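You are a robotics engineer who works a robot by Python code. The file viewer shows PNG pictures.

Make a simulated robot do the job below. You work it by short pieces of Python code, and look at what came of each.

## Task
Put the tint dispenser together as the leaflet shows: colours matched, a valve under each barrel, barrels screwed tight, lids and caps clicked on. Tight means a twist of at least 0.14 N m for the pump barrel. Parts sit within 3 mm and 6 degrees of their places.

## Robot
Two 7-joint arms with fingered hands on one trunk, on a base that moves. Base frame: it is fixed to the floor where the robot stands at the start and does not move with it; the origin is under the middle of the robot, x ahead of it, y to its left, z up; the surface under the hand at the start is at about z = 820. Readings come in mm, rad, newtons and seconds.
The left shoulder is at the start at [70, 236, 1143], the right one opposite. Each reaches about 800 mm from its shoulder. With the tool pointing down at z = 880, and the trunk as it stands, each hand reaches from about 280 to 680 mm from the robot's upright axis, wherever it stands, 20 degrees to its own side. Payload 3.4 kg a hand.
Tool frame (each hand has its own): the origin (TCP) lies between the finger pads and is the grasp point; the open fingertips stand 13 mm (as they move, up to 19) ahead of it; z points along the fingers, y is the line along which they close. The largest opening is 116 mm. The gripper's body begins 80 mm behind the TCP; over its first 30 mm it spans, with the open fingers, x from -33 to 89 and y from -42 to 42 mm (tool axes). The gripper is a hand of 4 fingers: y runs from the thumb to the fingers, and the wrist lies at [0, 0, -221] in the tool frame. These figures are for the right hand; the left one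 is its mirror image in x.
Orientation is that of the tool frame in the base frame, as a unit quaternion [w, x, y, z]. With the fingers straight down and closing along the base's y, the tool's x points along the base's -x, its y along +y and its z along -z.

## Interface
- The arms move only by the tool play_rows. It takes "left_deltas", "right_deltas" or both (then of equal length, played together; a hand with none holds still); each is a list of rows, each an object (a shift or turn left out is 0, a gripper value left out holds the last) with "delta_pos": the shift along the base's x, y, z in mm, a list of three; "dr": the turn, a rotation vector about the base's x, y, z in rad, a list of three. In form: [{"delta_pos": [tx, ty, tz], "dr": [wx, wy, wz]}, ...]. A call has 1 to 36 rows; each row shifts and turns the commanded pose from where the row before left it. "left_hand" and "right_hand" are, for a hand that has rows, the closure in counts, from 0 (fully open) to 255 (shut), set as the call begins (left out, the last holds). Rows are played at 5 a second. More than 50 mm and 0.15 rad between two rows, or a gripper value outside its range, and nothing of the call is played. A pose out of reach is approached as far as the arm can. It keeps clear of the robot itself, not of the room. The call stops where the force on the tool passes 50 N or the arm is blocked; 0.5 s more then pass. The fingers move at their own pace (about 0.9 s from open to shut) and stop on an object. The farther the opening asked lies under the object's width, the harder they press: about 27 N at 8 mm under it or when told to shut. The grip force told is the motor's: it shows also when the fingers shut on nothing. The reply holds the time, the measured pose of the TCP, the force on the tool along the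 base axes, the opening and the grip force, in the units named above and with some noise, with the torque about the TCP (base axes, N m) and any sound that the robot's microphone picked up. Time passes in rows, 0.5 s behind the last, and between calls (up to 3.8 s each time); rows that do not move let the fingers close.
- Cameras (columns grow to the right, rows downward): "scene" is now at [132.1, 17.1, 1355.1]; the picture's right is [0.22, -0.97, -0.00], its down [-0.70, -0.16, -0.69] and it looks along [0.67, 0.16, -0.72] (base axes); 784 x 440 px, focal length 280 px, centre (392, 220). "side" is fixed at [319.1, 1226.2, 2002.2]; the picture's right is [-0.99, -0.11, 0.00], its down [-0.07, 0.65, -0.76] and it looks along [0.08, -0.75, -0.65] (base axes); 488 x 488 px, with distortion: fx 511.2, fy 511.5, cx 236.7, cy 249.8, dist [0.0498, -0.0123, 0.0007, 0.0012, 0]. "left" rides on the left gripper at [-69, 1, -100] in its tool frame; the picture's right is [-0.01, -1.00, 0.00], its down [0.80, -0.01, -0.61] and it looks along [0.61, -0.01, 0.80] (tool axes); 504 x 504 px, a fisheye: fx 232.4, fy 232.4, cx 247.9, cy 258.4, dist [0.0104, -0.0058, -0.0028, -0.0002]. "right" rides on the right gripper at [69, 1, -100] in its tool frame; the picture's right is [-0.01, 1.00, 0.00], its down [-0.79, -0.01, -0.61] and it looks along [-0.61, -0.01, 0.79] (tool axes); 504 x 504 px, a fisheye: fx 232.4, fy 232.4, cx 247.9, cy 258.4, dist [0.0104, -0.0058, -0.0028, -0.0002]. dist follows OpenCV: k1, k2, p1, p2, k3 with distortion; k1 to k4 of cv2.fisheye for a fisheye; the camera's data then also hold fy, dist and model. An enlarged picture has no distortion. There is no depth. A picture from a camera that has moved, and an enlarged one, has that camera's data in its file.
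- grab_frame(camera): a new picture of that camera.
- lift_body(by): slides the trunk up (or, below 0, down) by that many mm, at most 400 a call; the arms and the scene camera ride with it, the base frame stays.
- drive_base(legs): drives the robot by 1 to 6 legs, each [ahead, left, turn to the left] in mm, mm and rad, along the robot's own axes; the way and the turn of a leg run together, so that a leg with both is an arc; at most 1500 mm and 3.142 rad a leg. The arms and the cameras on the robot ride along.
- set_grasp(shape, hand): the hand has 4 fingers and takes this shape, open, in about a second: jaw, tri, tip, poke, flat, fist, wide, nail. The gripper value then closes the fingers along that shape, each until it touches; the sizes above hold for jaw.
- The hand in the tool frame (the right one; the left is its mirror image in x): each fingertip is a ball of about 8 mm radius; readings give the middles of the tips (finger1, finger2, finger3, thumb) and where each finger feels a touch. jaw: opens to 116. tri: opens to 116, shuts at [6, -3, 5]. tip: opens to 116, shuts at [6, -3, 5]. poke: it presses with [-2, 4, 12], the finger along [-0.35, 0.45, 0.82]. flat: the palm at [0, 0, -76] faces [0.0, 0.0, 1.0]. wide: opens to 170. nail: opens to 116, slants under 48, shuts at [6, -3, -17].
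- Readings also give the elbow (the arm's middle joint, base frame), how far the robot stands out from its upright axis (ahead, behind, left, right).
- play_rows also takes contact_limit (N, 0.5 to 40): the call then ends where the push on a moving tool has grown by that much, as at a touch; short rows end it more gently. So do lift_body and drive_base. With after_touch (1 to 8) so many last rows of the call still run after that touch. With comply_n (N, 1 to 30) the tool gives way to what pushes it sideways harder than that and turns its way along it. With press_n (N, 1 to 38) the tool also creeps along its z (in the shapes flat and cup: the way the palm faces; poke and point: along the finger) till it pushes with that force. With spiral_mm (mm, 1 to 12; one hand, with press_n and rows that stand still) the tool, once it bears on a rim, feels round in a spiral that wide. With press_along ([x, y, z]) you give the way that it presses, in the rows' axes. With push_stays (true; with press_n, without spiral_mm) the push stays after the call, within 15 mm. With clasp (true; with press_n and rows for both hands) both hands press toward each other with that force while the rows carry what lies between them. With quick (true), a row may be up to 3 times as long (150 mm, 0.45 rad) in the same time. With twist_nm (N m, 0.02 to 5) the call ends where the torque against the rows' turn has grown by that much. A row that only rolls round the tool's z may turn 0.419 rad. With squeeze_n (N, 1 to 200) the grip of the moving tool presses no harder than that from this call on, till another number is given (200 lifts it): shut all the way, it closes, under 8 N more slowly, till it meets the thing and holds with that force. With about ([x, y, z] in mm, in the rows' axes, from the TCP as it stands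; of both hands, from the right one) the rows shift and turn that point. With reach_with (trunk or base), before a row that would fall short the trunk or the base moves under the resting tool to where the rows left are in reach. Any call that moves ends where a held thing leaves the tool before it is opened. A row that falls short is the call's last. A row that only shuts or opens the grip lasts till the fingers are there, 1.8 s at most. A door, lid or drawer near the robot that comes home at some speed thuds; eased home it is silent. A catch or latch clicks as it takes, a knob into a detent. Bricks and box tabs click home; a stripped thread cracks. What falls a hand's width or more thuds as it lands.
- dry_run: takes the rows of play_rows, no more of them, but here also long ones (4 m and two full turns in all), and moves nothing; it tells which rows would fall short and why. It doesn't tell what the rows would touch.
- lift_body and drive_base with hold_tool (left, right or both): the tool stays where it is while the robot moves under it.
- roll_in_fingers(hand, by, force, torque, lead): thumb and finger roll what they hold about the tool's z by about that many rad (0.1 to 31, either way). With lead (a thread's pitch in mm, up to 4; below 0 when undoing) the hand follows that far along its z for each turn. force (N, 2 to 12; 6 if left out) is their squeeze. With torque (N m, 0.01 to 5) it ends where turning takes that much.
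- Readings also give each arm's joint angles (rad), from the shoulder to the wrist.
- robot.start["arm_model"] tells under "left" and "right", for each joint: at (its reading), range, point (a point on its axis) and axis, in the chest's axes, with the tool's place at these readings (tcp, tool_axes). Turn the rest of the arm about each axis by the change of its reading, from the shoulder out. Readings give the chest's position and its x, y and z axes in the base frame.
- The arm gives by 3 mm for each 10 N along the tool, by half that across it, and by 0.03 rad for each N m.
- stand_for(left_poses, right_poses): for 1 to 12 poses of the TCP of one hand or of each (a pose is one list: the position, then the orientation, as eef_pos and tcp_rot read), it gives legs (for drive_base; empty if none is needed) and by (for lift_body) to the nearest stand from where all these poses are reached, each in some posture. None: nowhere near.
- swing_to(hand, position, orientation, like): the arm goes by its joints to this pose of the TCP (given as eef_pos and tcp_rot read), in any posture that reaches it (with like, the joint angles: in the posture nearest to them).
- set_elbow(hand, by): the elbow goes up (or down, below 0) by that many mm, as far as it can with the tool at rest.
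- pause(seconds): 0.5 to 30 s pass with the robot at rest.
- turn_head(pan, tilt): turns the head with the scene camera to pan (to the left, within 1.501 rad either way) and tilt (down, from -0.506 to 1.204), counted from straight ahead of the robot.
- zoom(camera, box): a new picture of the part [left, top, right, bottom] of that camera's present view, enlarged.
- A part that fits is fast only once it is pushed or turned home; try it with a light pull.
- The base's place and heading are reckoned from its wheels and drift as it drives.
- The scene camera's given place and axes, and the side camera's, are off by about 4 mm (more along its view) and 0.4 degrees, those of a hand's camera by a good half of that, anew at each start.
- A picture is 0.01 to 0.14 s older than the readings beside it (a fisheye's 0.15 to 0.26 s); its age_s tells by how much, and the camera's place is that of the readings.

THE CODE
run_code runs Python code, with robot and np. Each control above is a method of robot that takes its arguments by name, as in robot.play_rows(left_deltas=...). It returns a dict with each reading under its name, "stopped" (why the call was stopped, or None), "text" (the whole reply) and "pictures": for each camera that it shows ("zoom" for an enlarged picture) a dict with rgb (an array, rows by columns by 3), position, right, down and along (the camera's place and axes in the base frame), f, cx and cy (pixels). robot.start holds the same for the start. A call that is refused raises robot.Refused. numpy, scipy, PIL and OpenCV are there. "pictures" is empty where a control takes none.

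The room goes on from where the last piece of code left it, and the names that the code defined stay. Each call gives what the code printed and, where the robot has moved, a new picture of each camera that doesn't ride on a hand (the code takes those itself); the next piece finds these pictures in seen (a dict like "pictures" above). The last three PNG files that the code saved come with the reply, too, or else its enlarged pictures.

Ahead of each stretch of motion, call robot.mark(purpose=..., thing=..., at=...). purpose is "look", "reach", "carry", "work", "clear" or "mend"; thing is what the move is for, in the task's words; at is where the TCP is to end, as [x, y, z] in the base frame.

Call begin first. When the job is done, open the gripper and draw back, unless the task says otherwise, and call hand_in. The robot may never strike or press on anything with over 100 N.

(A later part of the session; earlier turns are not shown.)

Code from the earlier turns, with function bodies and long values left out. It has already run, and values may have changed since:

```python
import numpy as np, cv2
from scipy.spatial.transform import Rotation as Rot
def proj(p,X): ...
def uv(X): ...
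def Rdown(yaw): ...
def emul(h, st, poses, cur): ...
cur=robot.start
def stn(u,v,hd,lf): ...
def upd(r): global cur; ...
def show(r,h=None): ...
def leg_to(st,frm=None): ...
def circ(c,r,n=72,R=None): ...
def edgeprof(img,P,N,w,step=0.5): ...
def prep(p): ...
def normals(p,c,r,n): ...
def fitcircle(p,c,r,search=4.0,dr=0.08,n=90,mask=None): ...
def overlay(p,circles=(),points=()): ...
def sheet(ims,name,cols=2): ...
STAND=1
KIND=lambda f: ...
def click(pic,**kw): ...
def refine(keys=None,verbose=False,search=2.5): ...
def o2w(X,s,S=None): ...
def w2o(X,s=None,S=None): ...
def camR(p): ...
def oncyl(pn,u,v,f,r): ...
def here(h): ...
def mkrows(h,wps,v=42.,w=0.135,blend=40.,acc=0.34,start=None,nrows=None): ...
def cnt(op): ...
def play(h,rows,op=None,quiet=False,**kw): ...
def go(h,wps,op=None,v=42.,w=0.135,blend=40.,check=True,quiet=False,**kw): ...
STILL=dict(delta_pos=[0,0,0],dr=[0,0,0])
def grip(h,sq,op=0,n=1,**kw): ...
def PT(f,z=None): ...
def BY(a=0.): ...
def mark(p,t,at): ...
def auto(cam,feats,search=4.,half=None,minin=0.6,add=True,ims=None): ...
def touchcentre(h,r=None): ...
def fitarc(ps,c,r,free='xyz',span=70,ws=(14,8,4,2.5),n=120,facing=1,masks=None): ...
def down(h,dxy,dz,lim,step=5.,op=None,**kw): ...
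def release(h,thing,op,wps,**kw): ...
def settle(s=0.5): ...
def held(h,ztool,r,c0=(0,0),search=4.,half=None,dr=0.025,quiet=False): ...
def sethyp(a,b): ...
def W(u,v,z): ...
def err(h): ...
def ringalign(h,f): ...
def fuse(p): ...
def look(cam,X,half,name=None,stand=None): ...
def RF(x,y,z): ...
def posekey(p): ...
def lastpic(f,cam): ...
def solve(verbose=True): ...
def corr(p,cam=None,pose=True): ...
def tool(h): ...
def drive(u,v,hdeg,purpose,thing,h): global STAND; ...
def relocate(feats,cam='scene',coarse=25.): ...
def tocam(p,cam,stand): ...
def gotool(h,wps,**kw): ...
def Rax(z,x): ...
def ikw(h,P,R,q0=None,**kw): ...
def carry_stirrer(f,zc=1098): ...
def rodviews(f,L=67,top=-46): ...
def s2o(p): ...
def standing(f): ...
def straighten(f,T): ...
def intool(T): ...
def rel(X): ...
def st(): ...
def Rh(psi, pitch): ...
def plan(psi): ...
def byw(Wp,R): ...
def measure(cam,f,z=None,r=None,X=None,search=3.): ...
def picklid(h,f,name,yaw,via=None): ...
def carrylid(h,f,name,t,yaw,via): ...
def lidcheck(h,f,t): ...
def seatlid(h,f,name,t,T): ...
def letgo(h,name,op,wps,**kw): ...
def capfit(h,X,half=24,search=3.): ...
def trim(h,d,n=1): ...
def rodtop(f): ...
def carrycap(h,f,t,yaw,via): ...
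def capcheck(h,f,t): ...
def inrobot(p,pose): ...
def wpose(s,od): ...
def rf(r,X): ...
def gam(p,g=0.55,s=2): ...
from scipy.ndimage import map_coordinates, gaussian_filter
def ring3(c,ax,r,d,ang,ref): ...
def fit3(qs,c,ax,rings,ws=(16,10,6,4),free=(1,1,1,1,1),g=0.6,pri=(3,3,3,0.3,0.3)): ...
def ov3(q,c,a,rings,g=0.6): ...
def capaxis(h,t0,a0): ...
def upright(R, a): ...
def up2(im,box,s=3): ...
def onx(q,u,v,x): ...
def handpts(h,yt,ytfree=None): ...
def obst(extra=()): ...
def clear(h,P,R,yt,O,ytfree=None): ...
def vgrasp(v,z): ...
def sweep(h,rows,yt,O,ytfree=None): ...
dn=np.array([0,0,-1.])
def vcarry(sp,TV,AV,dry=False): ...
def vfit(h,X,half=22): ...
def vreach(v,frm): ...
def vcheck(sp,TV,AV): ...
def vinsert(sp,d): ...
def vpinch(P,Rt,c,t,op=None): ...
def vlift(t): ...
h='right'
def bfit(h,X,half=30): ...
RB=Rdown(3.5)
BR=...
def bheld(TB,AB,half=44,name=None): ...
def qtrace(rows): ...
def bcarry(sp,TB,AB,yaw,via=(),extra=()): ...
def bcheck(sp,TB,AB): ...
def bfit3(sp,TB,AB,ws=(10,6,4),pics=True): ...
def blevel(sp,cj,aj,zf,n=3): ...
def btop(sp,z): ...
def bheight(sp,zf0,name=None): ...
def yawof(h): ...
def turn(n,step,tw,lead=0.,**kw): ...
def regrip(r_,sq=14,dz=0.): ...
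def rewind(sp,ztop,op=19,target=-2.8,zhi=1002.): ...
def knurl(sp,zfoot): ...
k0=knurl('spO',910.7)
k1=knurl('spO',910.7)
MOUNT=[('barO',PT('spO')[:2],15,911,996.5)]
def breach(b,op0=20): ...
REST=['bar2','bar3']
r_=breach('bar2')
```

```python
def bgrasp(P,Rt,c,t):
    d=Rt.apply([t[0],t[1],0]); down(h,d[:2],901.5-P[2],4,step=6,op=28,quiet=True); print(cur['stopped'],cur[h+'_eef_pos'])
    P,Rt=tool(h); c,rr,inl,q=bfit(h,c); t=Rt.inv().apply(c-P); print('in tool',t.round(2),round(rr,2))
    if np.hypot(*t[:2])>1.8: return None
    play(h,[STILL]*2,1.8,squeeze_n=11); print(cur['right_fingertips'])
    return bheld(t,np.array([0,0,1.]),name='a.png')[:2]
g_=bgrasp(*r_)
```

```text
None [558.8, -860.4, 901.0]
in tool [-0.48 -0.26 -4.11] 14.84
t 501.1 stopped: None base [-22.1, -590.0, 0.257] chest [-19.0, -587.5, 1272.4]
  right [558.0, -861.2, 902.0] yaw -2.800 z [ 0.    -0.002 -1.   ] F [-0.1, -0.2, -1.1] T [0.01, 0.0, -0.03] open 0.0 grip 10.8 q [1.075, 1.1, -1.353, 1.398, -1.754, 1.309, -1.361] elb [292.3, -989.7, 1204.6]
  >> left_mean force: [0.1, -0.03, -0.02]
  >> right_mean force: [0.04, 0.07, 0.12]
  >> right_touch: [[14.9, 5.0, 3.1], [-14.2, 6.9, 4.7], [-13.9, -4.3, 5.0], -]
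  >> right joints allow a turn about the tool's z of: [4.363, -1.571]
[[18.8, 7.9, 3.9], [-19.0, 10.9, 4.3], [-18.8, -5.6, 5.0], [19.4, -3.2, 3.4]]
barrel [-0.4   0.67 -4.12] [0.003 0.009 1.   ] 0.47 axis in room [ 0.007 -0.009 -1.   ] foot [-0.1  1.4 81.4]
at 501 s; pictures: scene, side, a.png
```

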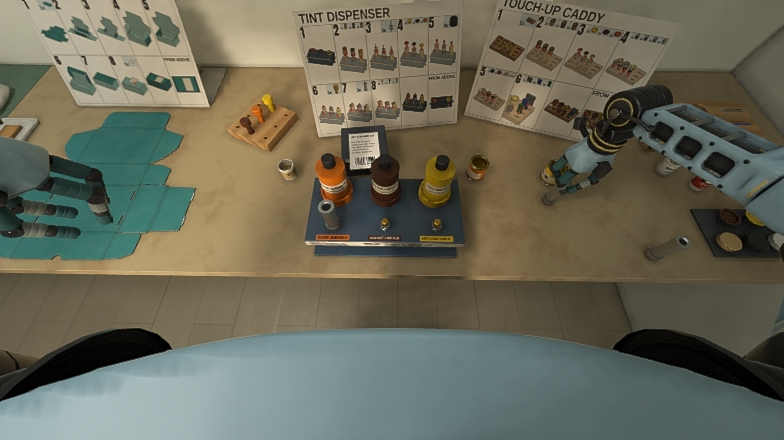

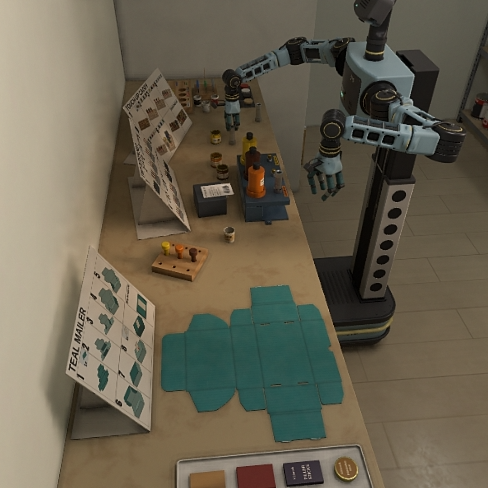

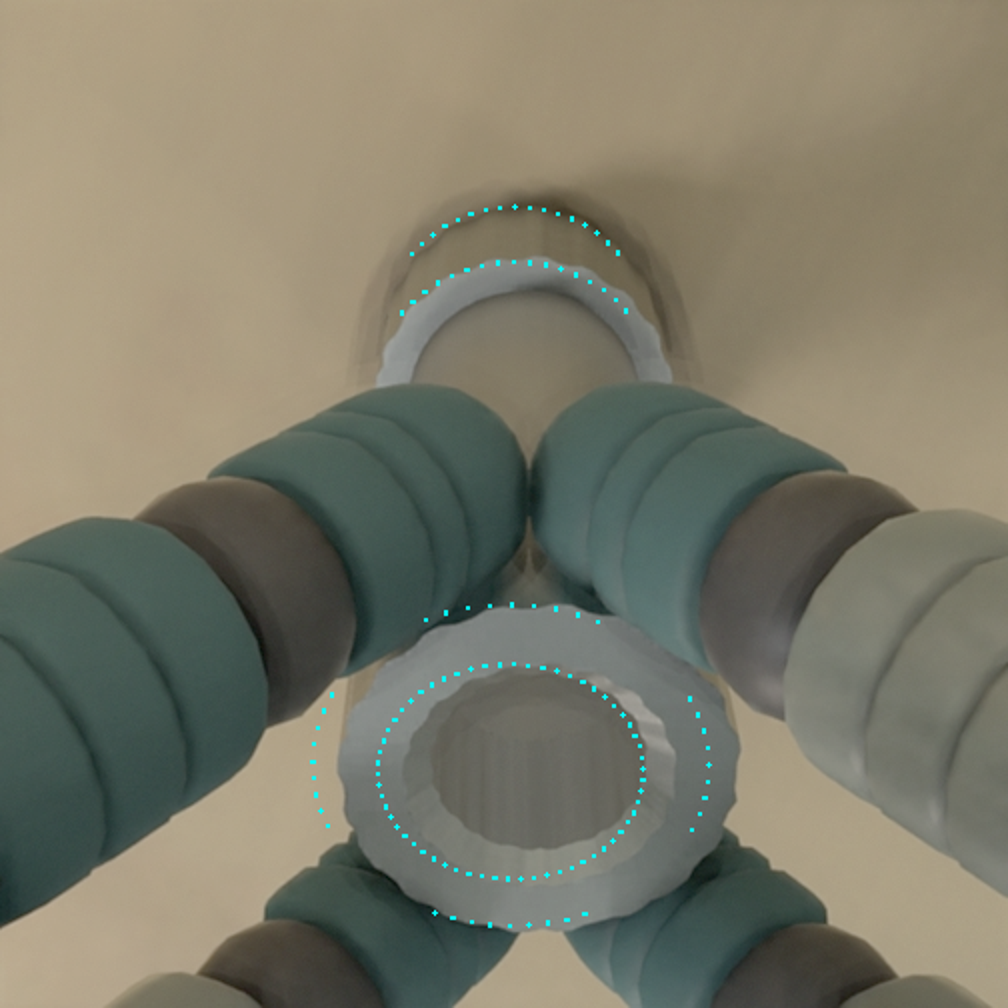

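```python
def bheld(TB,AB,half=44,name=None):
    P,Rt=tool(h); q=corr(look(h,P+Rt.apply([0,0,34]),half)); best=None
    for dy in(0,-2,2):
      for ty in(0,-0.05,0.05):
        a=np.array(AB)+[0,ty,0]; r=fit3([q],P+Rt.apply(np.array(TB)+[0,dy,0]),Rt.apply(a/np.linalg.norm(a)),BR,ws=(10,6,4,3),pri=(3,3,0.02,.3,.3))
        # score: edge strength under the model
        img=gaussian_filter((q['rgb']/255.)**0.6,(1,1,0)).mean(-1); gm=np.hypot(*np.gradient(img))
        Pp=np.concatenate([proj(q,ring3(r[0],r[1],rr,d,np.radians(np.arange(a0,a1,3.)),q['position']-r[0])) for rr,d,a0,a1 in BR]); sc=np.sqrt(map_coordinates(gm,[Pp[:,1],Pp[:,0]],order=1)).mean()
        if best is None or sc>best[0]: best=(sc,r)
    cj,aj,e,ims=best[1]
    T=Rt.inv().apply(cj-P); A=Rt.inv().apply(aj); print('barrel',T.round(2),A.round(3),round(e,2),'score %.3f'%best[0],'axis in room',aj.round(3),'foot',(T+85.5*A).round(1))
    if name: ims[0].resize((1008,1008)).save(name)
    return T,A,cj,aj,q
mark('carry','barrel',here(h)[0]+[0,0,20])
play(h,[dict(delta_pos=[0,0,z]) for z in(4,8,8)]); print(cur['right_fingertips'])
TB,AB,cj,aj,q=bheld([-0.3,2.7,-4.3],np.array([0,0,1.]),name='a.png')
```

```text
t 502.4 stopped: None base [-22.1, -590.0, 0.257] chest [-19.2, -587.5, 1272.4]
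  right [559.2, -860.3, 923.6] yaw -2.800 z [ 0.    -0.002 -1.   ] F [0.3, -0.2, 0.4] T [0.0, 0.01, 0.01] open 0.0 grip 11.1 q [1.105, 1.122, -1.335, 1.433, -1.745, 1.358, -1.353] elb [292.1, -993.8, 1214.9]
  >> right_touch: [[14.6, 4.5, 3.2], [-14.5, 7.6, 4.5], [-14.0, -2.9, 4.4], [16.6, -0.3, 3.4]]
  >> right joints allow a turn about the tool's z of: [4.363, -1.571]
[[18.8, 7.9, 3.9], [-19.0, 9.4, 4.9], [-18.7, -5.0, 4.8], [18.4, -2.3, 2.7]]
barrel [ 0.37  2.01 -5.69] [ 0.002 -0.017  1.   ] 0.77 score 0.132 axis in room [-0.003  0.016 -1.   ] foot [ 0.5  0.5 79.8]
at 502 s; pictures: scene, side, a.png
```

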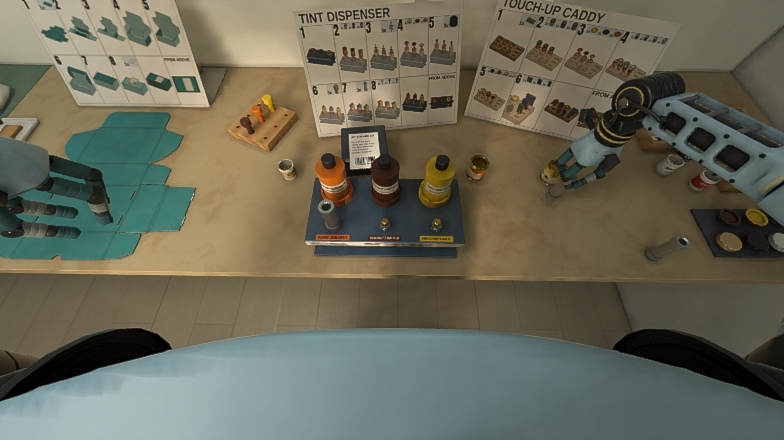

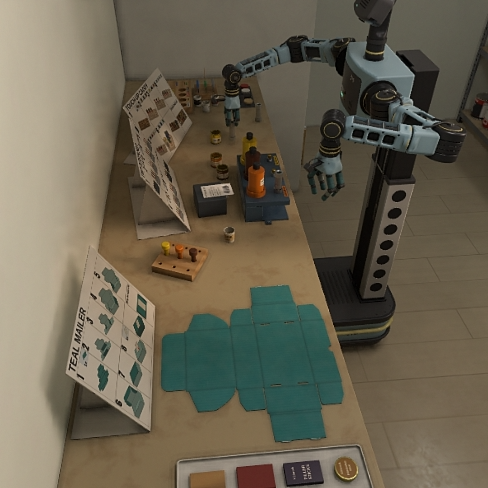

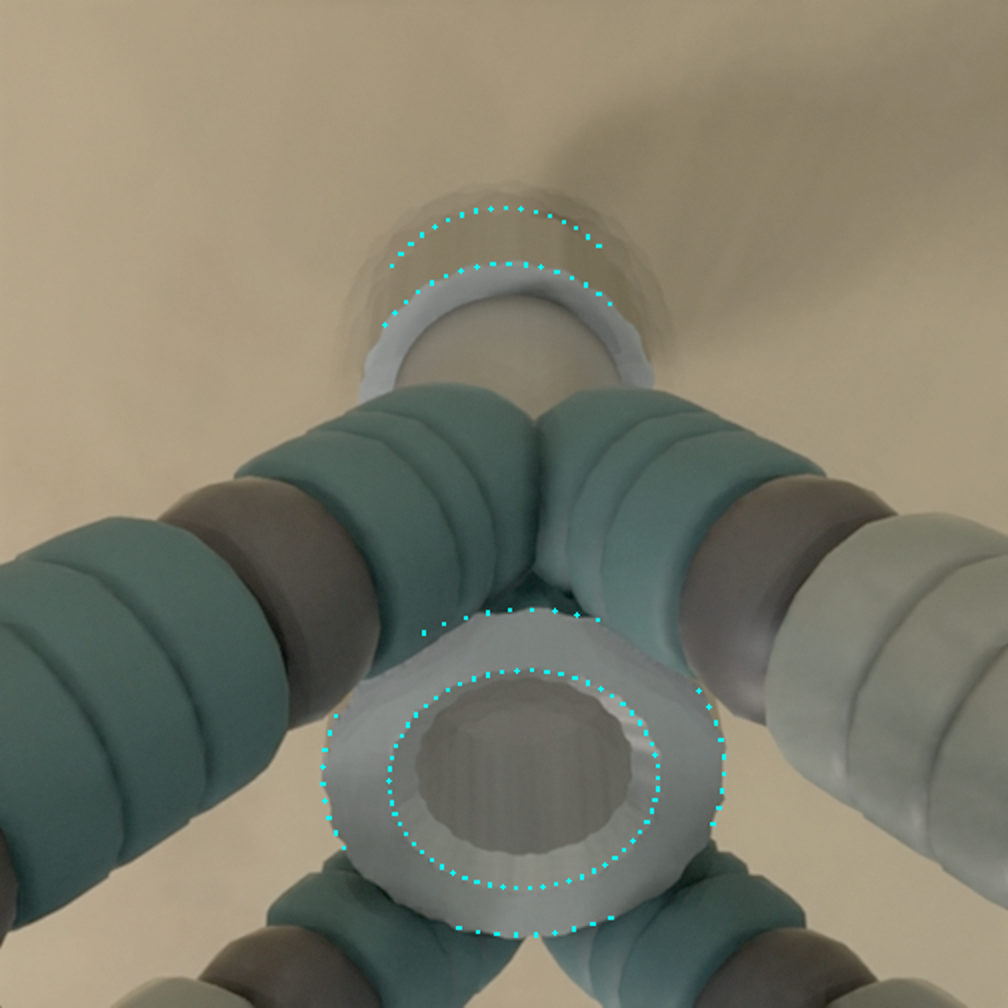

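```python
def bcarry(sp,TB,AB,yaw,extra=(),sq=7):
    P,R0=here(h); dd=tool(h)[0]-P; R=upright(Rdown(yaw),AB); S=PT(sp)
    g=np.r_[S[:2],944]-R.apply(TB+85.5*AB)-dd; y0=3.5; vs=uv(o2w(S,STAND))[1]
    wps=[(np.r_[P[:2],1010],Rdown(y0+0.45),50),(W(240,min(-760,vs-110),1046),Rdown(y0+1.75),60),(np.r_[g[:2],1046],R,20),(g,R)]
    rows=mkrows(h,wps,v=36,w=0.135); tx=robot.dry_run(right_deltas=rows)['text']; O=obst(list(extra)+MOUNT); sw=sweep(h,rows,9,O)
    O2=O+[('valve',PT(s)[:2],10.5,911,938.3) for s in('spO','spB','spY')]+[('deck',W(u,v,0)[:2],60,820,911) for u in(270,320) for v in(-430,-540,-650)]
    Pp,Rr=here(h); vm=[]
    for r in rows:
        Pp=Pp+r['delta_pos']; Rr=Rot.from_rotvec(r['dr'])*Rr; m=1e9
        for dpt in(0,30,60,85.5):
            X=Pp+dd+Rr.apply(TB+AB*dpt)
            for nm,c,rr,z0,z1 in O2: m=min(m,np.hypot(max(np.hypot(*(X[:2]-c))-rr-16,0),max(z0-X[2],X[2]-z1,0)))
        vm.append(round(m))
    print(len(rows),tx[:200].split('\n')[0],min(sw),vm,qtrace(rows))
    if not tx.startswith('every row') or min(sw)[0]<8 or min(vm[:-3])<14: return False
    mark('carry','barrel',g-[0,0,27]); play(h,rows,quiet=True,squeeze_n=sq); settle(); show(cur,h); return True
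if bcarry('spB',TB,AB,6.22,extra=[('bar3',PT('bar3')[:2],16,820,906)]):
    TB,AB,cj,aj,q=bheld(TB,AB); TB,AB,cj,aj,d=bfit3('spB',TB,AB)
```

```text
24 every row is in reach (24.3, 'canB') [228, 229, 229, 232, 222, 208, 188, 169, 150, 132, 115, 97, 82, 69, 59, 53, 32, 28, 28, 34, 29, 27, 16, 6] [ 1.42  0.32 -1.51  1.86 -1.71  1.6  -2.86]
t 508.9 stopped: None base [-22.0, -590.0, 0.257] chest [-19.3, -586.9, 1272.0]
  right [337.8, -484.2, 1021.0] yaw -0.060 z [-0.002  0.012 -1.   ] F [-0.4, -0.2, -1.1] T [-0.03, -0.01, 0.0] open 0.0 grip 7.2 q [1.367, 0.318, -1.47, 1.873, -1.749, 1.649, -2.861] elb [373.5, -789.6, 1220.1]
  >> left_mean force: [0.46, 0.13, 0.2]
  >> right_mean force: [0.28, 0.17, -0.53]
  >> right_touch: [[15.4, 5.1, 4.7], [-13.9, 7.3, 3.8], [-14.0, -2.9, 3.7], [16.0, -1.6, 2.9]]
barrel [ 0.65  1.78 -5.72] [-0.001 -0.013  1.   ] 0.54 score 0.174 axis in room [-0.002 -0.001 -1.   ] foot [ 0.5  0.7 79.8]
[ 0.41  1.8  -5.32] [ 0.003 -0.013  1.   ] 1.05 axis [-0.006 -0.001 -1.   ] foot - spigot [ 0.6 -2.3 14.9] [[18.8, 7.9, 3.9], [-19.0, 9.4, 4.9], [-18.7, -5.0, 4.8], [18.5, -3.7, 4.5]]
at 509 s; pictures: scene, side, a.png, b.png
```

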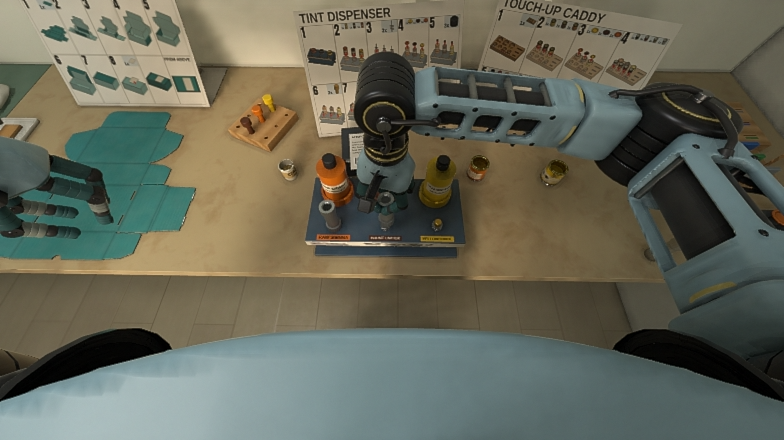

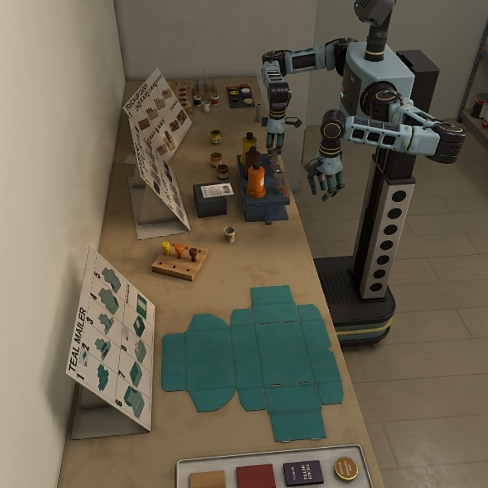

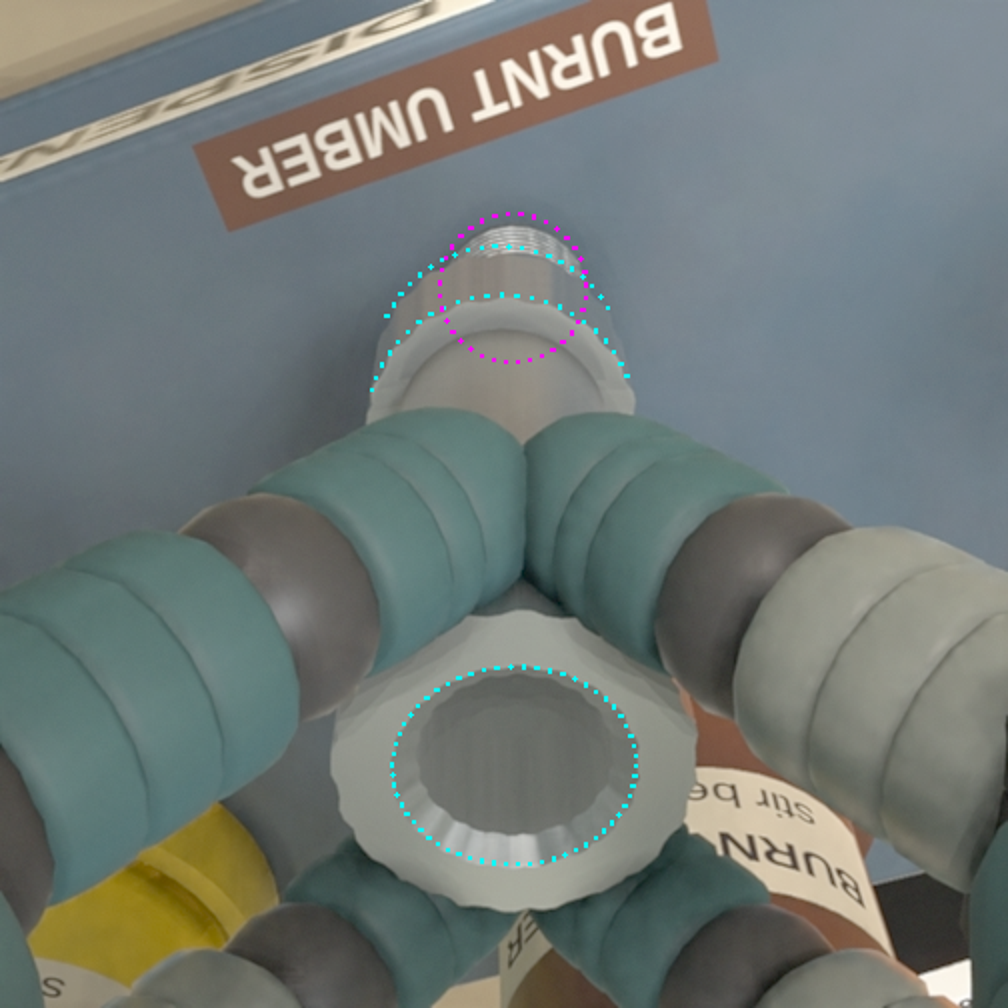

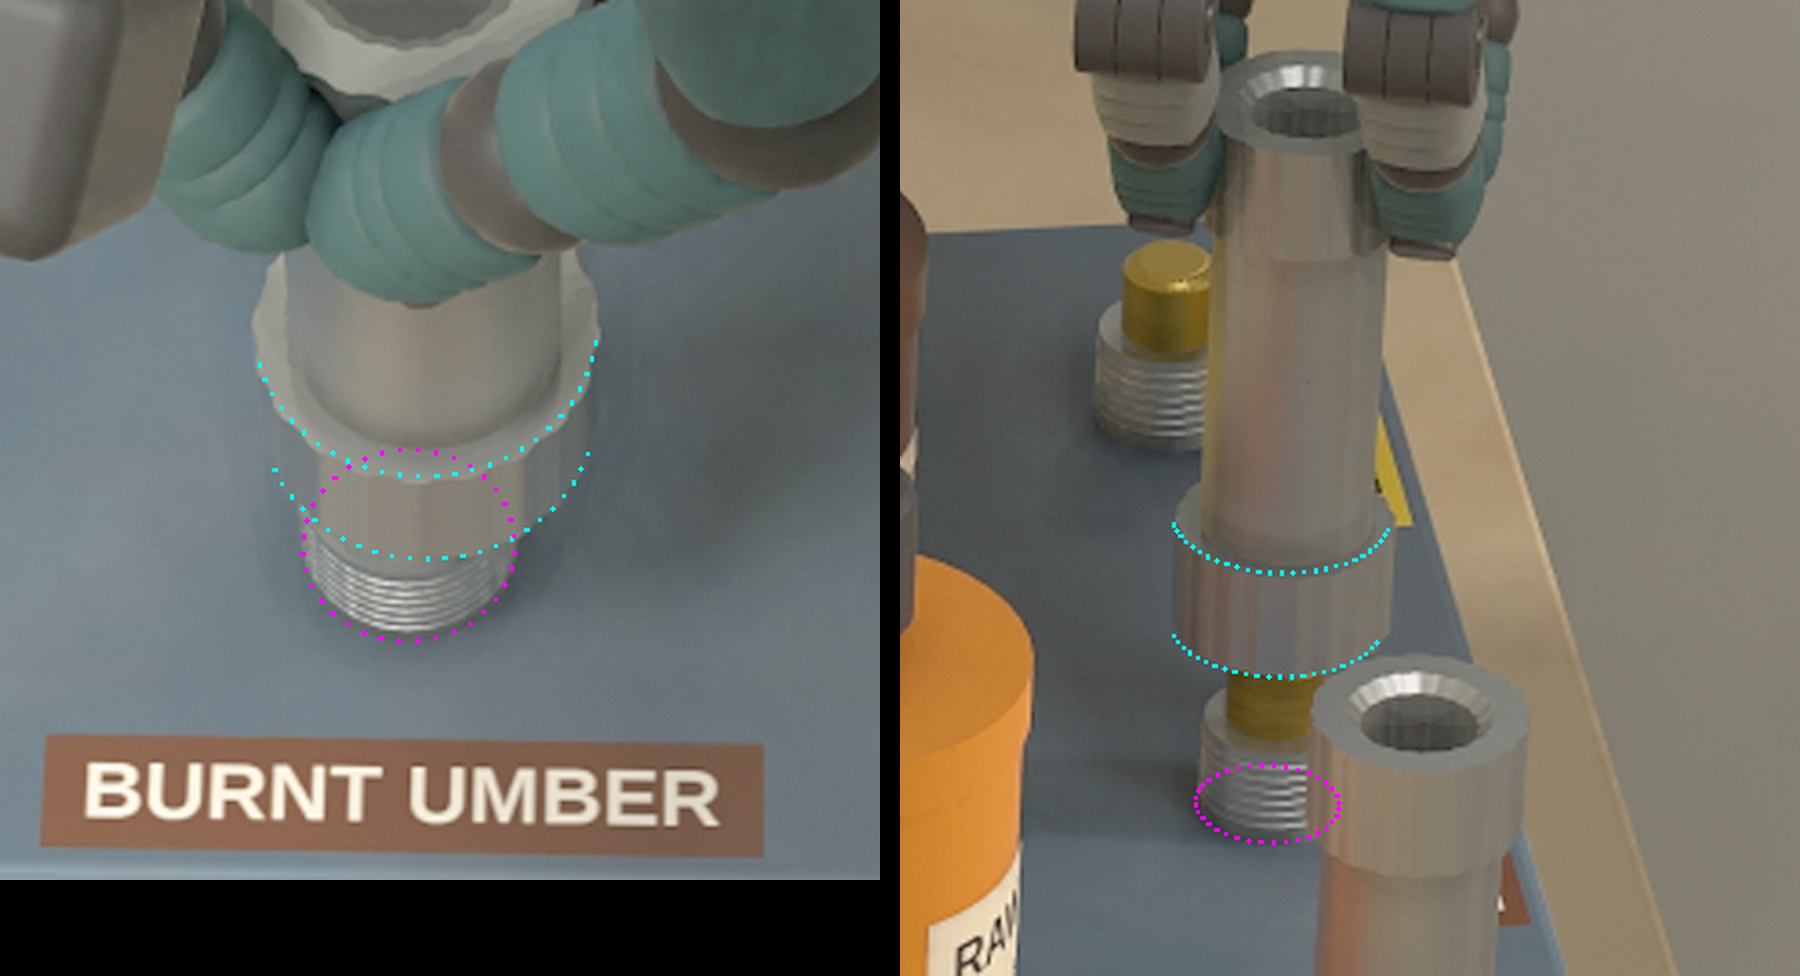

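```python
def bset(sp,d):
    z0=here(h)[0][2]; mark('carry','barrel',here(h)[0]+[-d[0],-d[1],-(d[2]+9.3)])
    rows=[dict(delta_pos=[-d[0],-d[1],-2])]+[dict(delta_pos=[0,0,z]) for z in(-4,-4,-3,-3,-2,-2,-2,-2,-2,-2,-2)]
    play(h,rows,contact_limit=2.5); print('travel',z0-here(h)[0][2])
bset('spB',[0.3,-2.0,14.9])
TB,AB,cj,aj,d=bfit3('spB',TB,AB)
```

```text
t 511.9 stopped: stopped in row 12 (right hand): the force on the tool changed by as much as was asked; the commanded pose now lies on the row's line, as far along as the tool got base [-22.1, -590.0, 0.257] chest [-19.3, -587.0, 1271.9]
  right [337.1, -481.1, 997.1] yaw -0.060 z [-0.002  0.012 -1.   ] F [-0.4, -1.2, -0.4] T [0.01, 0.05, 0.0] open 0.0 grip 7.1 q [1.333, 0.311, -1.511, 1.854, -1.794, 1.606, -2.868] elb [374.5, -788.9, 1209.4]
  >> right_touch: [[14.6, 5.6, 4.1], [-14.9, 6.4, 3.1], [-13.4, -2.6, 5.2], [15.6, -2.2, 2.6]]
  >> right joints allow a turn about the tool's z of: [5.934, 0.0]
  >> stopped in row 12 (right hand): the force on the tool changed by as much as was asked; the commanded pose now lies on the row's line, as far along as the tool got
travel 23.899999999999977
[ 0.97  1.76 -6.24] [-0.011 -0.01   1.   ] 0.5 axis [ 0.007  0.001 -1.   ] foot - spigot [-0.  -0.1 -9.4] [[18.8, 7.9, 3.9], [-19.0, 9.4, 4.9], [-18.7, -5.0, 4.8], [18.5, -3.7, 4.5]]
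at 512 s; pictures: scene, side, a.png, b.png
```

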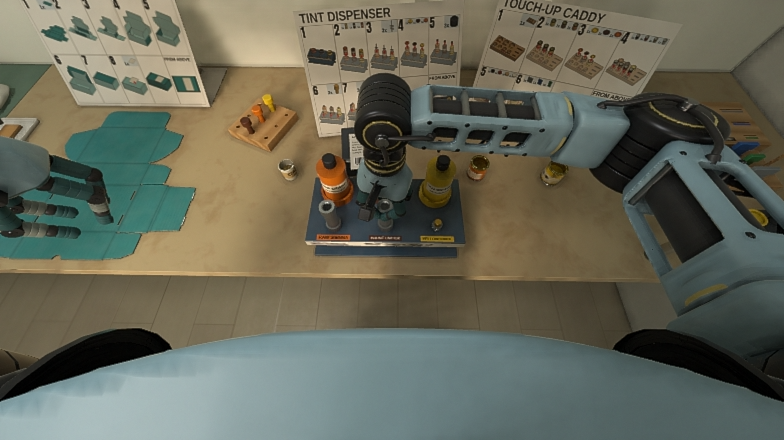

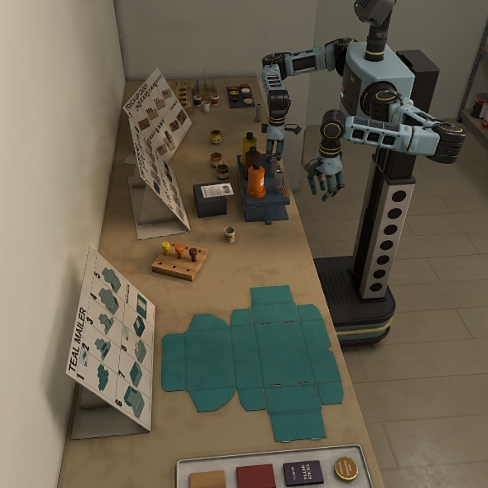

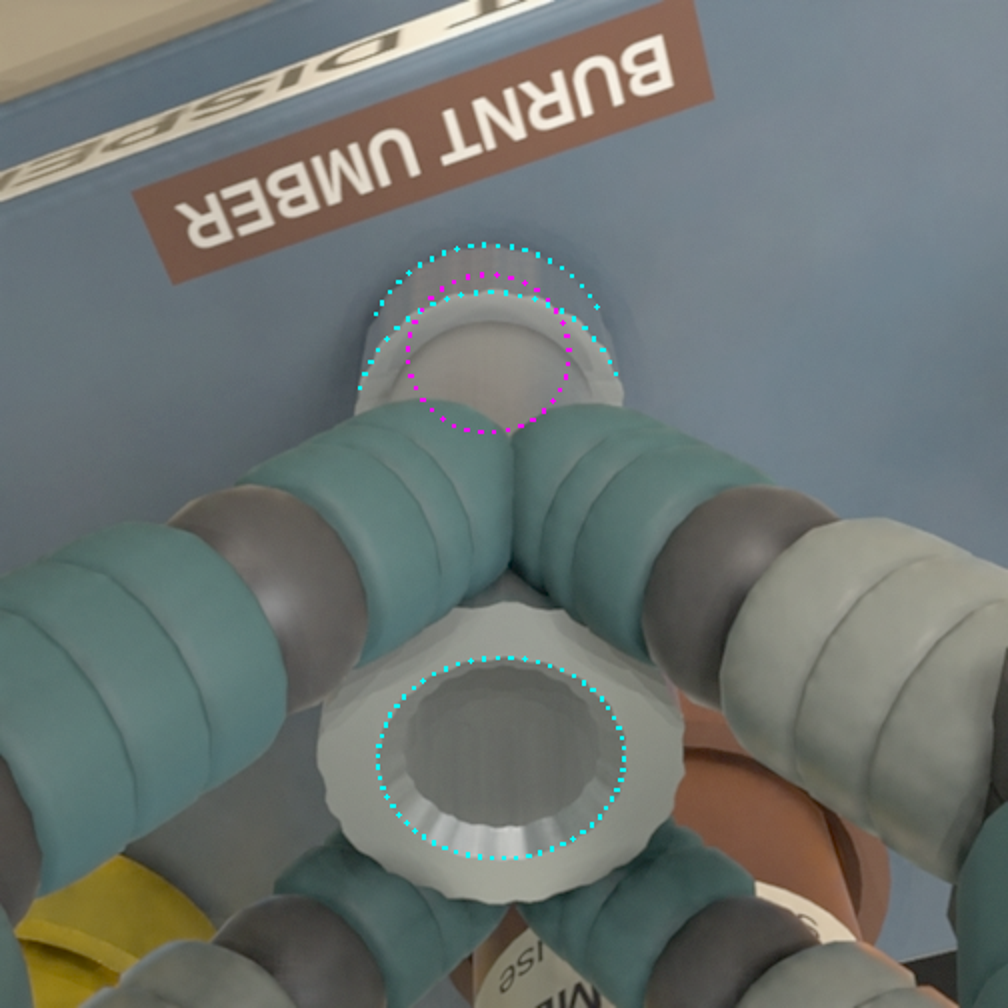

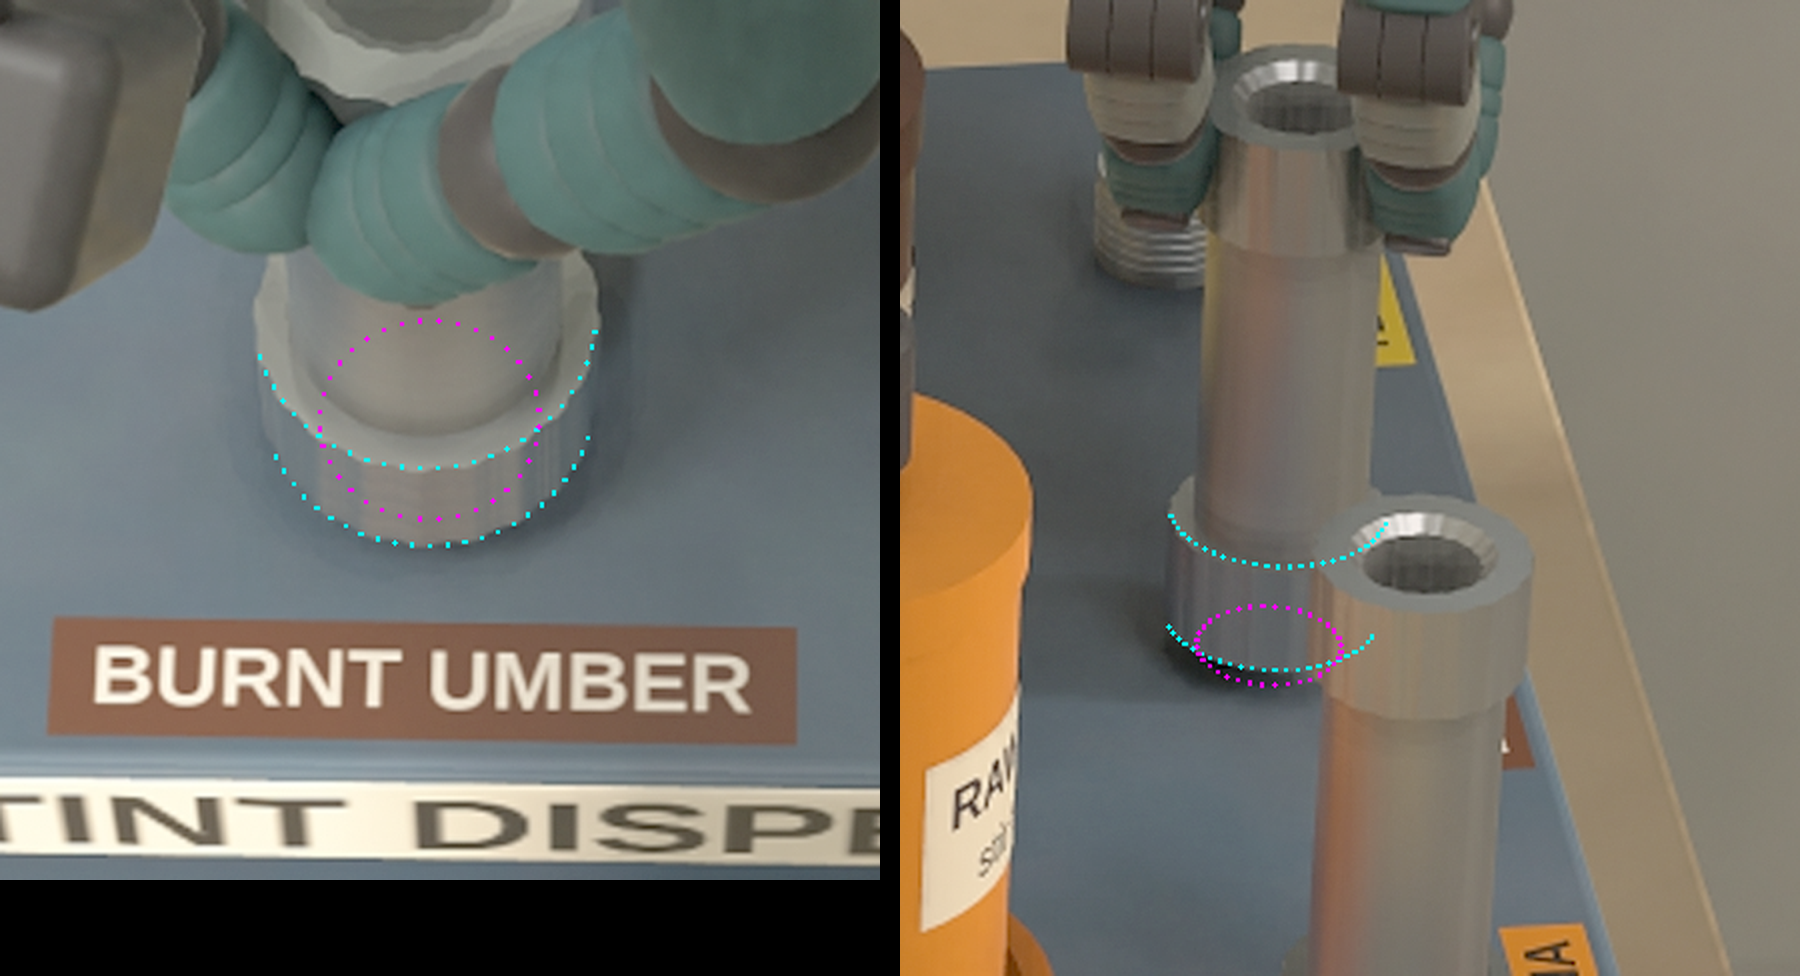

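```python
def stroke(ang,step=0.27,tw=0.12,lead=2.0,pre=None,sq=12):
    q0=cur[h+'_joint angles'][6]; z0=here(h)[0][2]; n=int(np.ceil(ang/step))+1; wts=np.r_[0.5,np.ones(n-2),0.5]; wts/=wts.sum()
    rows=([pre] if pre else [])+[dict(delta_pos=[0,0,-lead*ang*w_/2/np.pi],dr=[0,0,-float(ang*w_)]) for w_ in wts]
    try: play(h,rows,twist_nm=tw,squeeze_n=sq)
    except robot.Refused as ex:
        print('refused:',ex); return False
    print('turned',round(cur[h+'_joint angles'][6]-q0,3),'dz',round(here(h)[0][2]-z0,1),cur[h+'_fingertips']); return not cur['stopped']
P,Rt=tool(h); d=Rt.apply([0.5,1.7,0])*0.8; d[2]=0
mark('work','barrel',here(h)[0]-[0,0,2])
print(bheight('spB',917))
ok=stroke(5.6,pre=dict(delta_pos=d.tolist(),dr=np.cross(Rt.apply([0,0,1]),dn).tolist()))
bheight('spB',915,'b.png')
```

```text
foot z scene/side [np.float64(917.09), 0.98, np.float64(917.29), 0.49]
[np.float64(917.09), 0.98, np.float64(917.29), 0.49]
t 517.8 stopped: None base [-22.0, -590.0, 0.257] chest [-19.0, -585.7, 1271.4]
  right [338.0, -480.8, 994.1] yaw 0.622 z [ 0.003  0.005 -1.   ] F [3.0, 0.4, -1.7] T [0.01, -0.07, 0.02] open 0.0 grip 12.4 q [1.127, 0.271, -1.325, 1.848, -1.963, 1.785, 2.681] elb [356.1, -781.1, 1161.9]
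  >> right_touch: [[13.7, 4.0, 3.0], [-13.9, 7.3, 4.0], [-14.1, -3.4, 4.6], [14.8, 0.5, 1.9]]
  >> right joints allow a turn about the tool's z of: [0.349, -5.76]
turned 5.549 dz -3.0 [[18.6, 5.2, 3.1], [-19.1, 9.1, 3.1], [-18.7, -5.0, 4.8], [19.5, -1.2, 2.0]]
foot z scene/side [np.float64(915.13), 0.97, np.float64(915.57), 0.53]
at 518 s; pictures: scene, side, b.png
```

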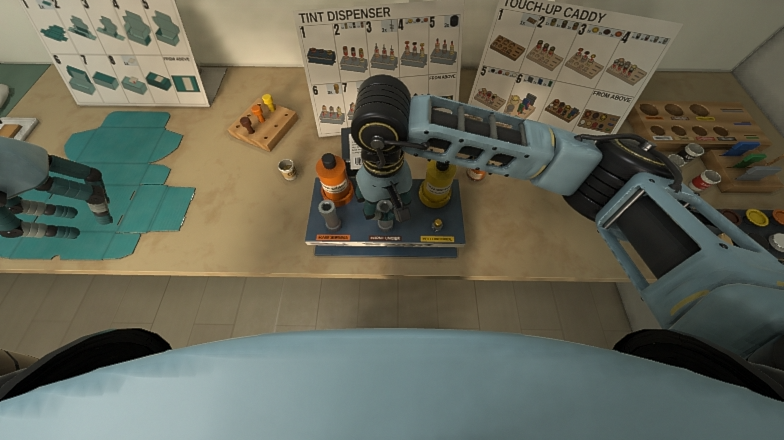

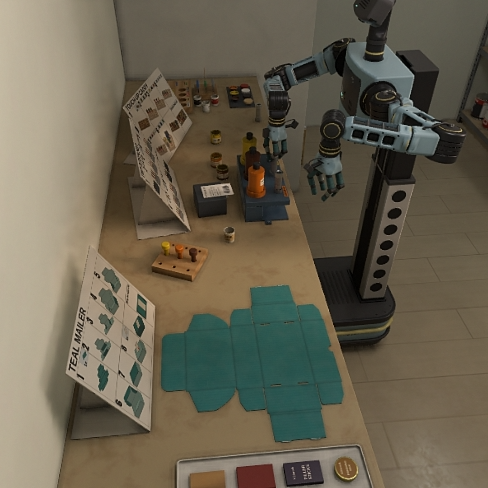

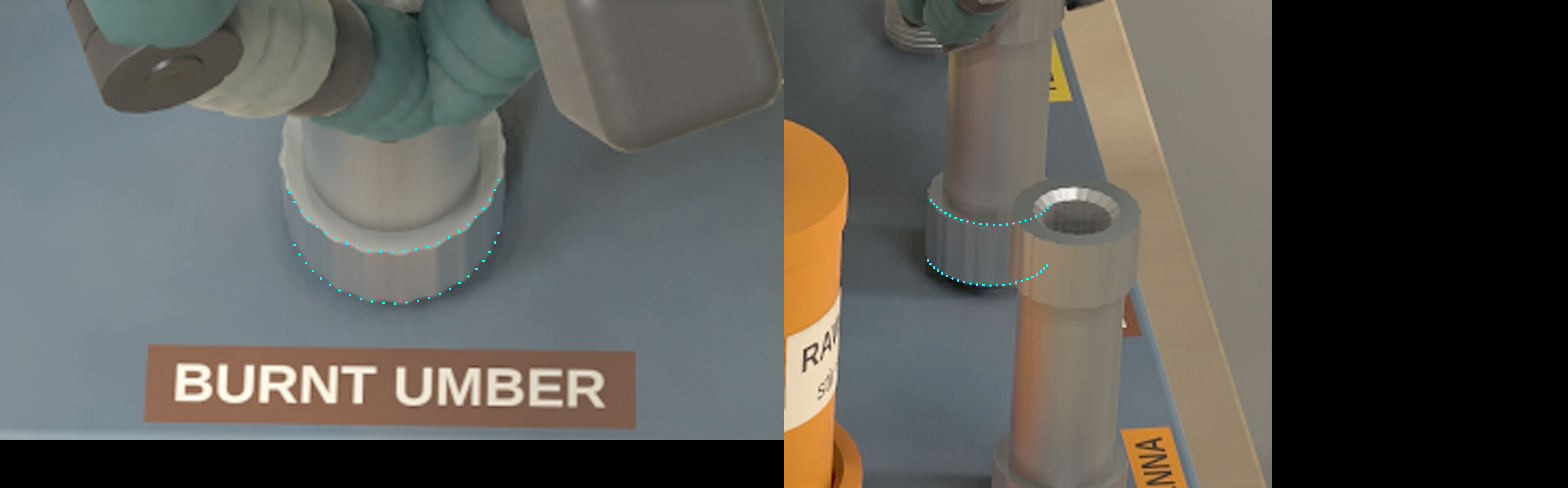

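```python
TOT=5.6; ztop=1000.7
for k in range(2):
    r_=rewind('spB',ztop,target=-2.85)
    if not r_ or np.hypot(*r_[0][:2])>2.6: break
    regrip(r_,sq=12); ang=min(5.6,2.82-cur['right_joint angles'][6]+0.05)
    ok=stroke(ang); TOT+=ang; ztop-=ang/np.pi
    bheight('spB',ztop-85.5,'b.png'); print('total',TOT)
    if not ok: break
```

```text
19 every row is in reach clear 8.7 19.7 [-0.5  0.4  7.8]
None [336.9, -480.2, 997.8] [1.47, 0.293, -1.634, 1.843, -1.695, 1.506, -2.779] [381.2, -783.0, 1243.3]
top in tool [-0.27 -0.54 -2.94] 0.53 seen - model [-0.6 -0.   0. ] tool - axis [-0.8  0.5 -2.9]
grip 8.5 [-0.8, 0.5, 0.1] [-0.02, -0.07, -0.02] [[19.0, 4.4, 3.2], [-19.7, 10.8, 4.2], [-18.9, -10.6, 3.8], [18.6, -3.4, 1.2]]
t 529.4 stopped: None base [-22.0, -590.0, 0.257] chest [-19.6, -585.3, 1271.7]
  right [337.9, -481.6, 995.7] yaw 0.549 z [ 0.  0. -1.] F [2.5, 2.4, -0.2] T [-0.02, 0.0, 0.01] open 1.4 grip 12.3 q [1.115, 0.269, -1.314, 1.847, -1.969, 1.798, 2.749] elb [356.1, -782.1, 1162.1]
  >> right_touch: [-, [-14.0, 5.8, 2.9], [-14.8, -4.9, 2.9], -]
  >> right joints allow a turn about the tool's z of: [0.349, -5.76]
turned 5.522 dz -2.6 [[19.7, 2.5, 1.5], [-18.8, 8.2, 3.2], [-18.5, -7.9, 2.6], [18.7, -3.8, 3.5]]
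foot z scene/side [np.float64(913.63), 1.03, np.float64(913.85), 0.49]
total 11.2
19 every row is in reach clear 8.7 19.4 [-0.2  0.5  6.7]
None [338.5, -480.9, 996.2] [1.475, 0.297, -1.644, 1.845, -1.689, 1.496, -2.78] [378.0, -784.1, 1247.0]
top in tool [ 0.57  1.03 -2.63] 0.51 seen - model [0.3 0.1 0. ] tool - axis [ 0.7 -1.  -2.6]
grip 7.0 [0.7, -1.5, 1.0] [0.0, 0.01, -0.04] [[19.5, 7.7, 5.4], [-19.4, 12.1, 4.7], [-18.7, -11.5, 5.2], [19.5, -8.7, 5.9]]
t 540.3 stopped: None base [-22.0, -590.0, 0.257] chest [-18.3, -586.6, 1273.5]
  right [337.3, -480.5, 993.0] yaw 0.555 z [ 0.  0. -1.] F [3.2, -0.9, 0.4] T [0.0, -0.01, 0.0] open 0.0 grip 11.8 q [1.131, 0.267, -1.339, 1.841, -1.96, 1.777, 2.751] elb [356.3, -781.9, 1163.2]
  >> right_touch: [[16.3, 2.0, 3.8], [-13.9, 4.4, 3.6], [-14.2, -6.2, 3.7], -]
  >> right joints allow a turn about the tool's z of: [0.349, -5.76]
turned 5.526 dz -3.4 [[19.5, 4.8, 3.9], [-19.0, 8.0, 4.4], [-18.6, -8.1, 3.9], [20.2, -2.4, 3.9]]
foot z scene/side [np.float64(911.28), 0.81, np.float64(911.13), 0.5]
total 16.799999999999997
at 540 s; pictures: scene, side, b.png
```

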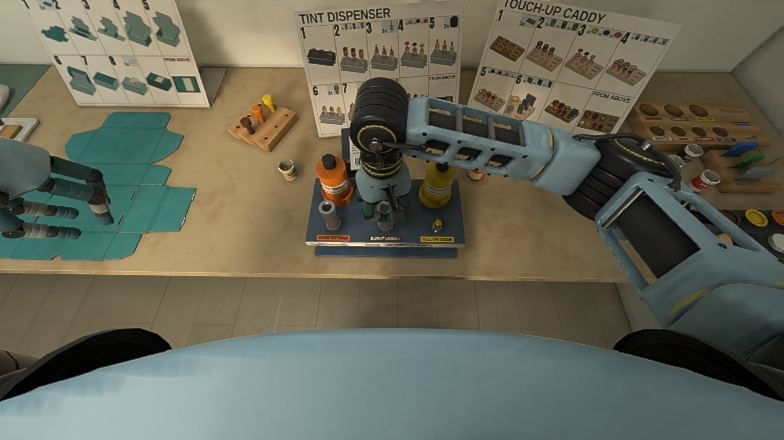

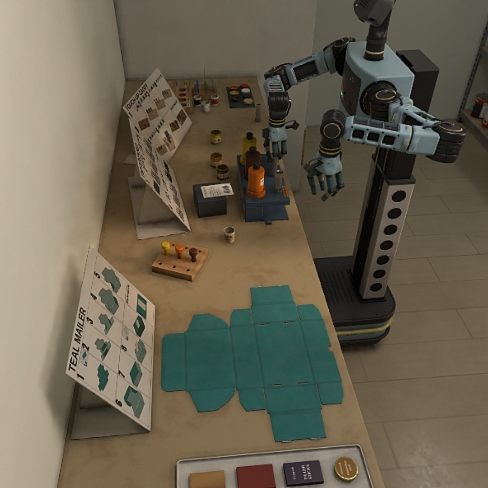

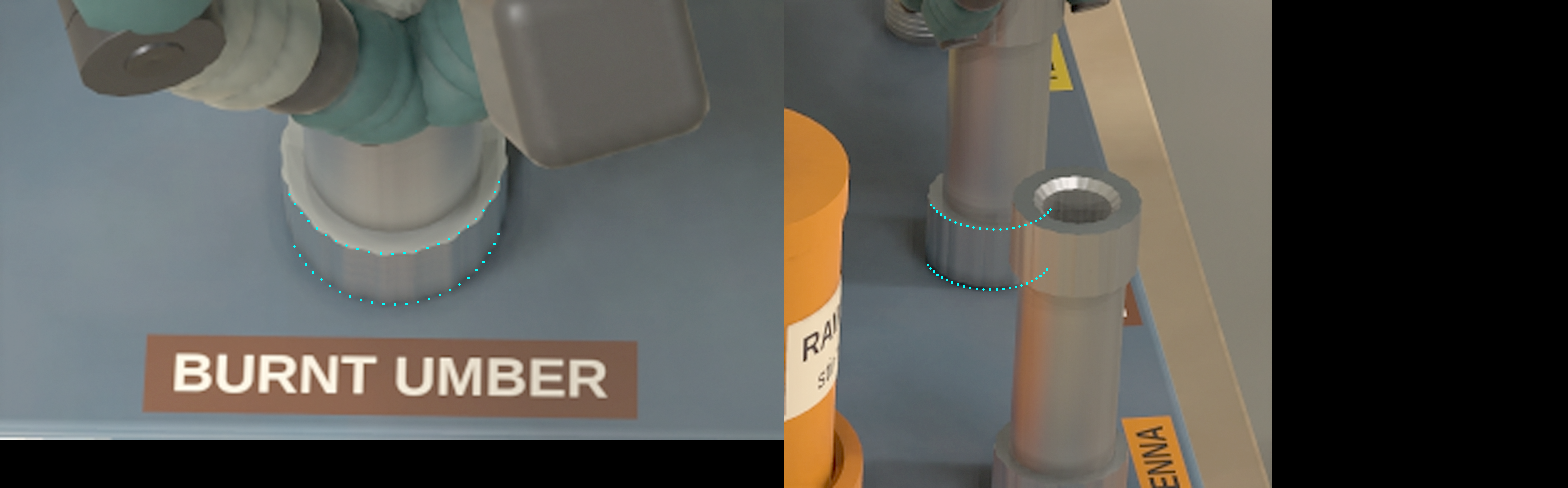

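```python
def finish(sp,nfast):
    q0=cur[h+'_joint angles'][6]
    st=[0.06]+[0.13]*nfast+[0.09,0.06]; st+=[0.04]*(36-len(st))
    play(h,[dict(delta_pos=[0,0,-s/np.pi if s>0.05 else 0],dr=[0,0,-s]) for s in st],twist_nm=0.24,squeeze_n=14); print('turned',round(cur[h+'_joint angles'][6]-q0,3),cur[h+'_fingertips'])
    bheight(sp,911,'b.png')
r_=rewind('spB',997.2,target=-2.4)
if r_ and np.hypot(*r_[0][:2])<2.6:
    regrip(r_,sq=14); finish('spB',11)
```

```text
18 every row is in reach clear 8.7 6.4 [-0.2 -0.1  8.6]
None [336.1, -479.9, 995.5] [1.454, 0.288, -1.635, 1.841, -1.712, 1.51, -2.318] [376.0, -784.9, 1239.3]
top in tool [-1.92  1.11 -2.32] 0.86 seen - model [-0.  -0.1  0. ] tool - axis [-2.2  0.  -2.3]
grip 9.7 [-2.1, 0.8, 0.1] [-0.03, 0.01, -0.04] [[19.2, 7.7, 5.9], [-18.6, 13.1, 4.2], [-19.2, -12.6, 5.1], [19.0, -10.9, 4.5]]
t 554.8 stopped: stopped in row 29 (right hand): the torque grew by the amount asked; the commanded pose is now the measured one base [-22.0, -590.0, 0.257] chest [-19.8, -587.8, 1270.5]
  right [337.6, -479.4, 992.6] yaw -2.773 z [-0.001 -0.006 -1.   ] F [-0.8, -1.1, 1.1] T [-0.01, 0.02, 0.14] open 1.9 grip 14.8 q [1.351, 0.288, -1.534, 1.827, -1.78, 1.604, -0.152] elb [372.2, -780.5, 1211.0]
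  >> right_touch: [[13.9, 2.5, 3.2], [-14.1, 6.4, 2.2], [-13.8, -5.7, 3.8], [15.2, -0.6, 3.1]]
  >> right joints allow a turn about the tool's z of: [3.316, -2.793]
  >> stopped in row 29 (right hand): the torque grew by the amount asked; the commanded pose is now the measured one
turned 2.175 [[19.8, 3.5, 3.4], [-18.7, 8.0, 2.1], [-19.8, -4.9, 3.4], [18.6, -2.9, 1.8]]
foot z scene/side [np.float64(910.41), 0.64, np.float64(910.67), 0.77]
at 555 s; pictures: scene, side, b.png
```

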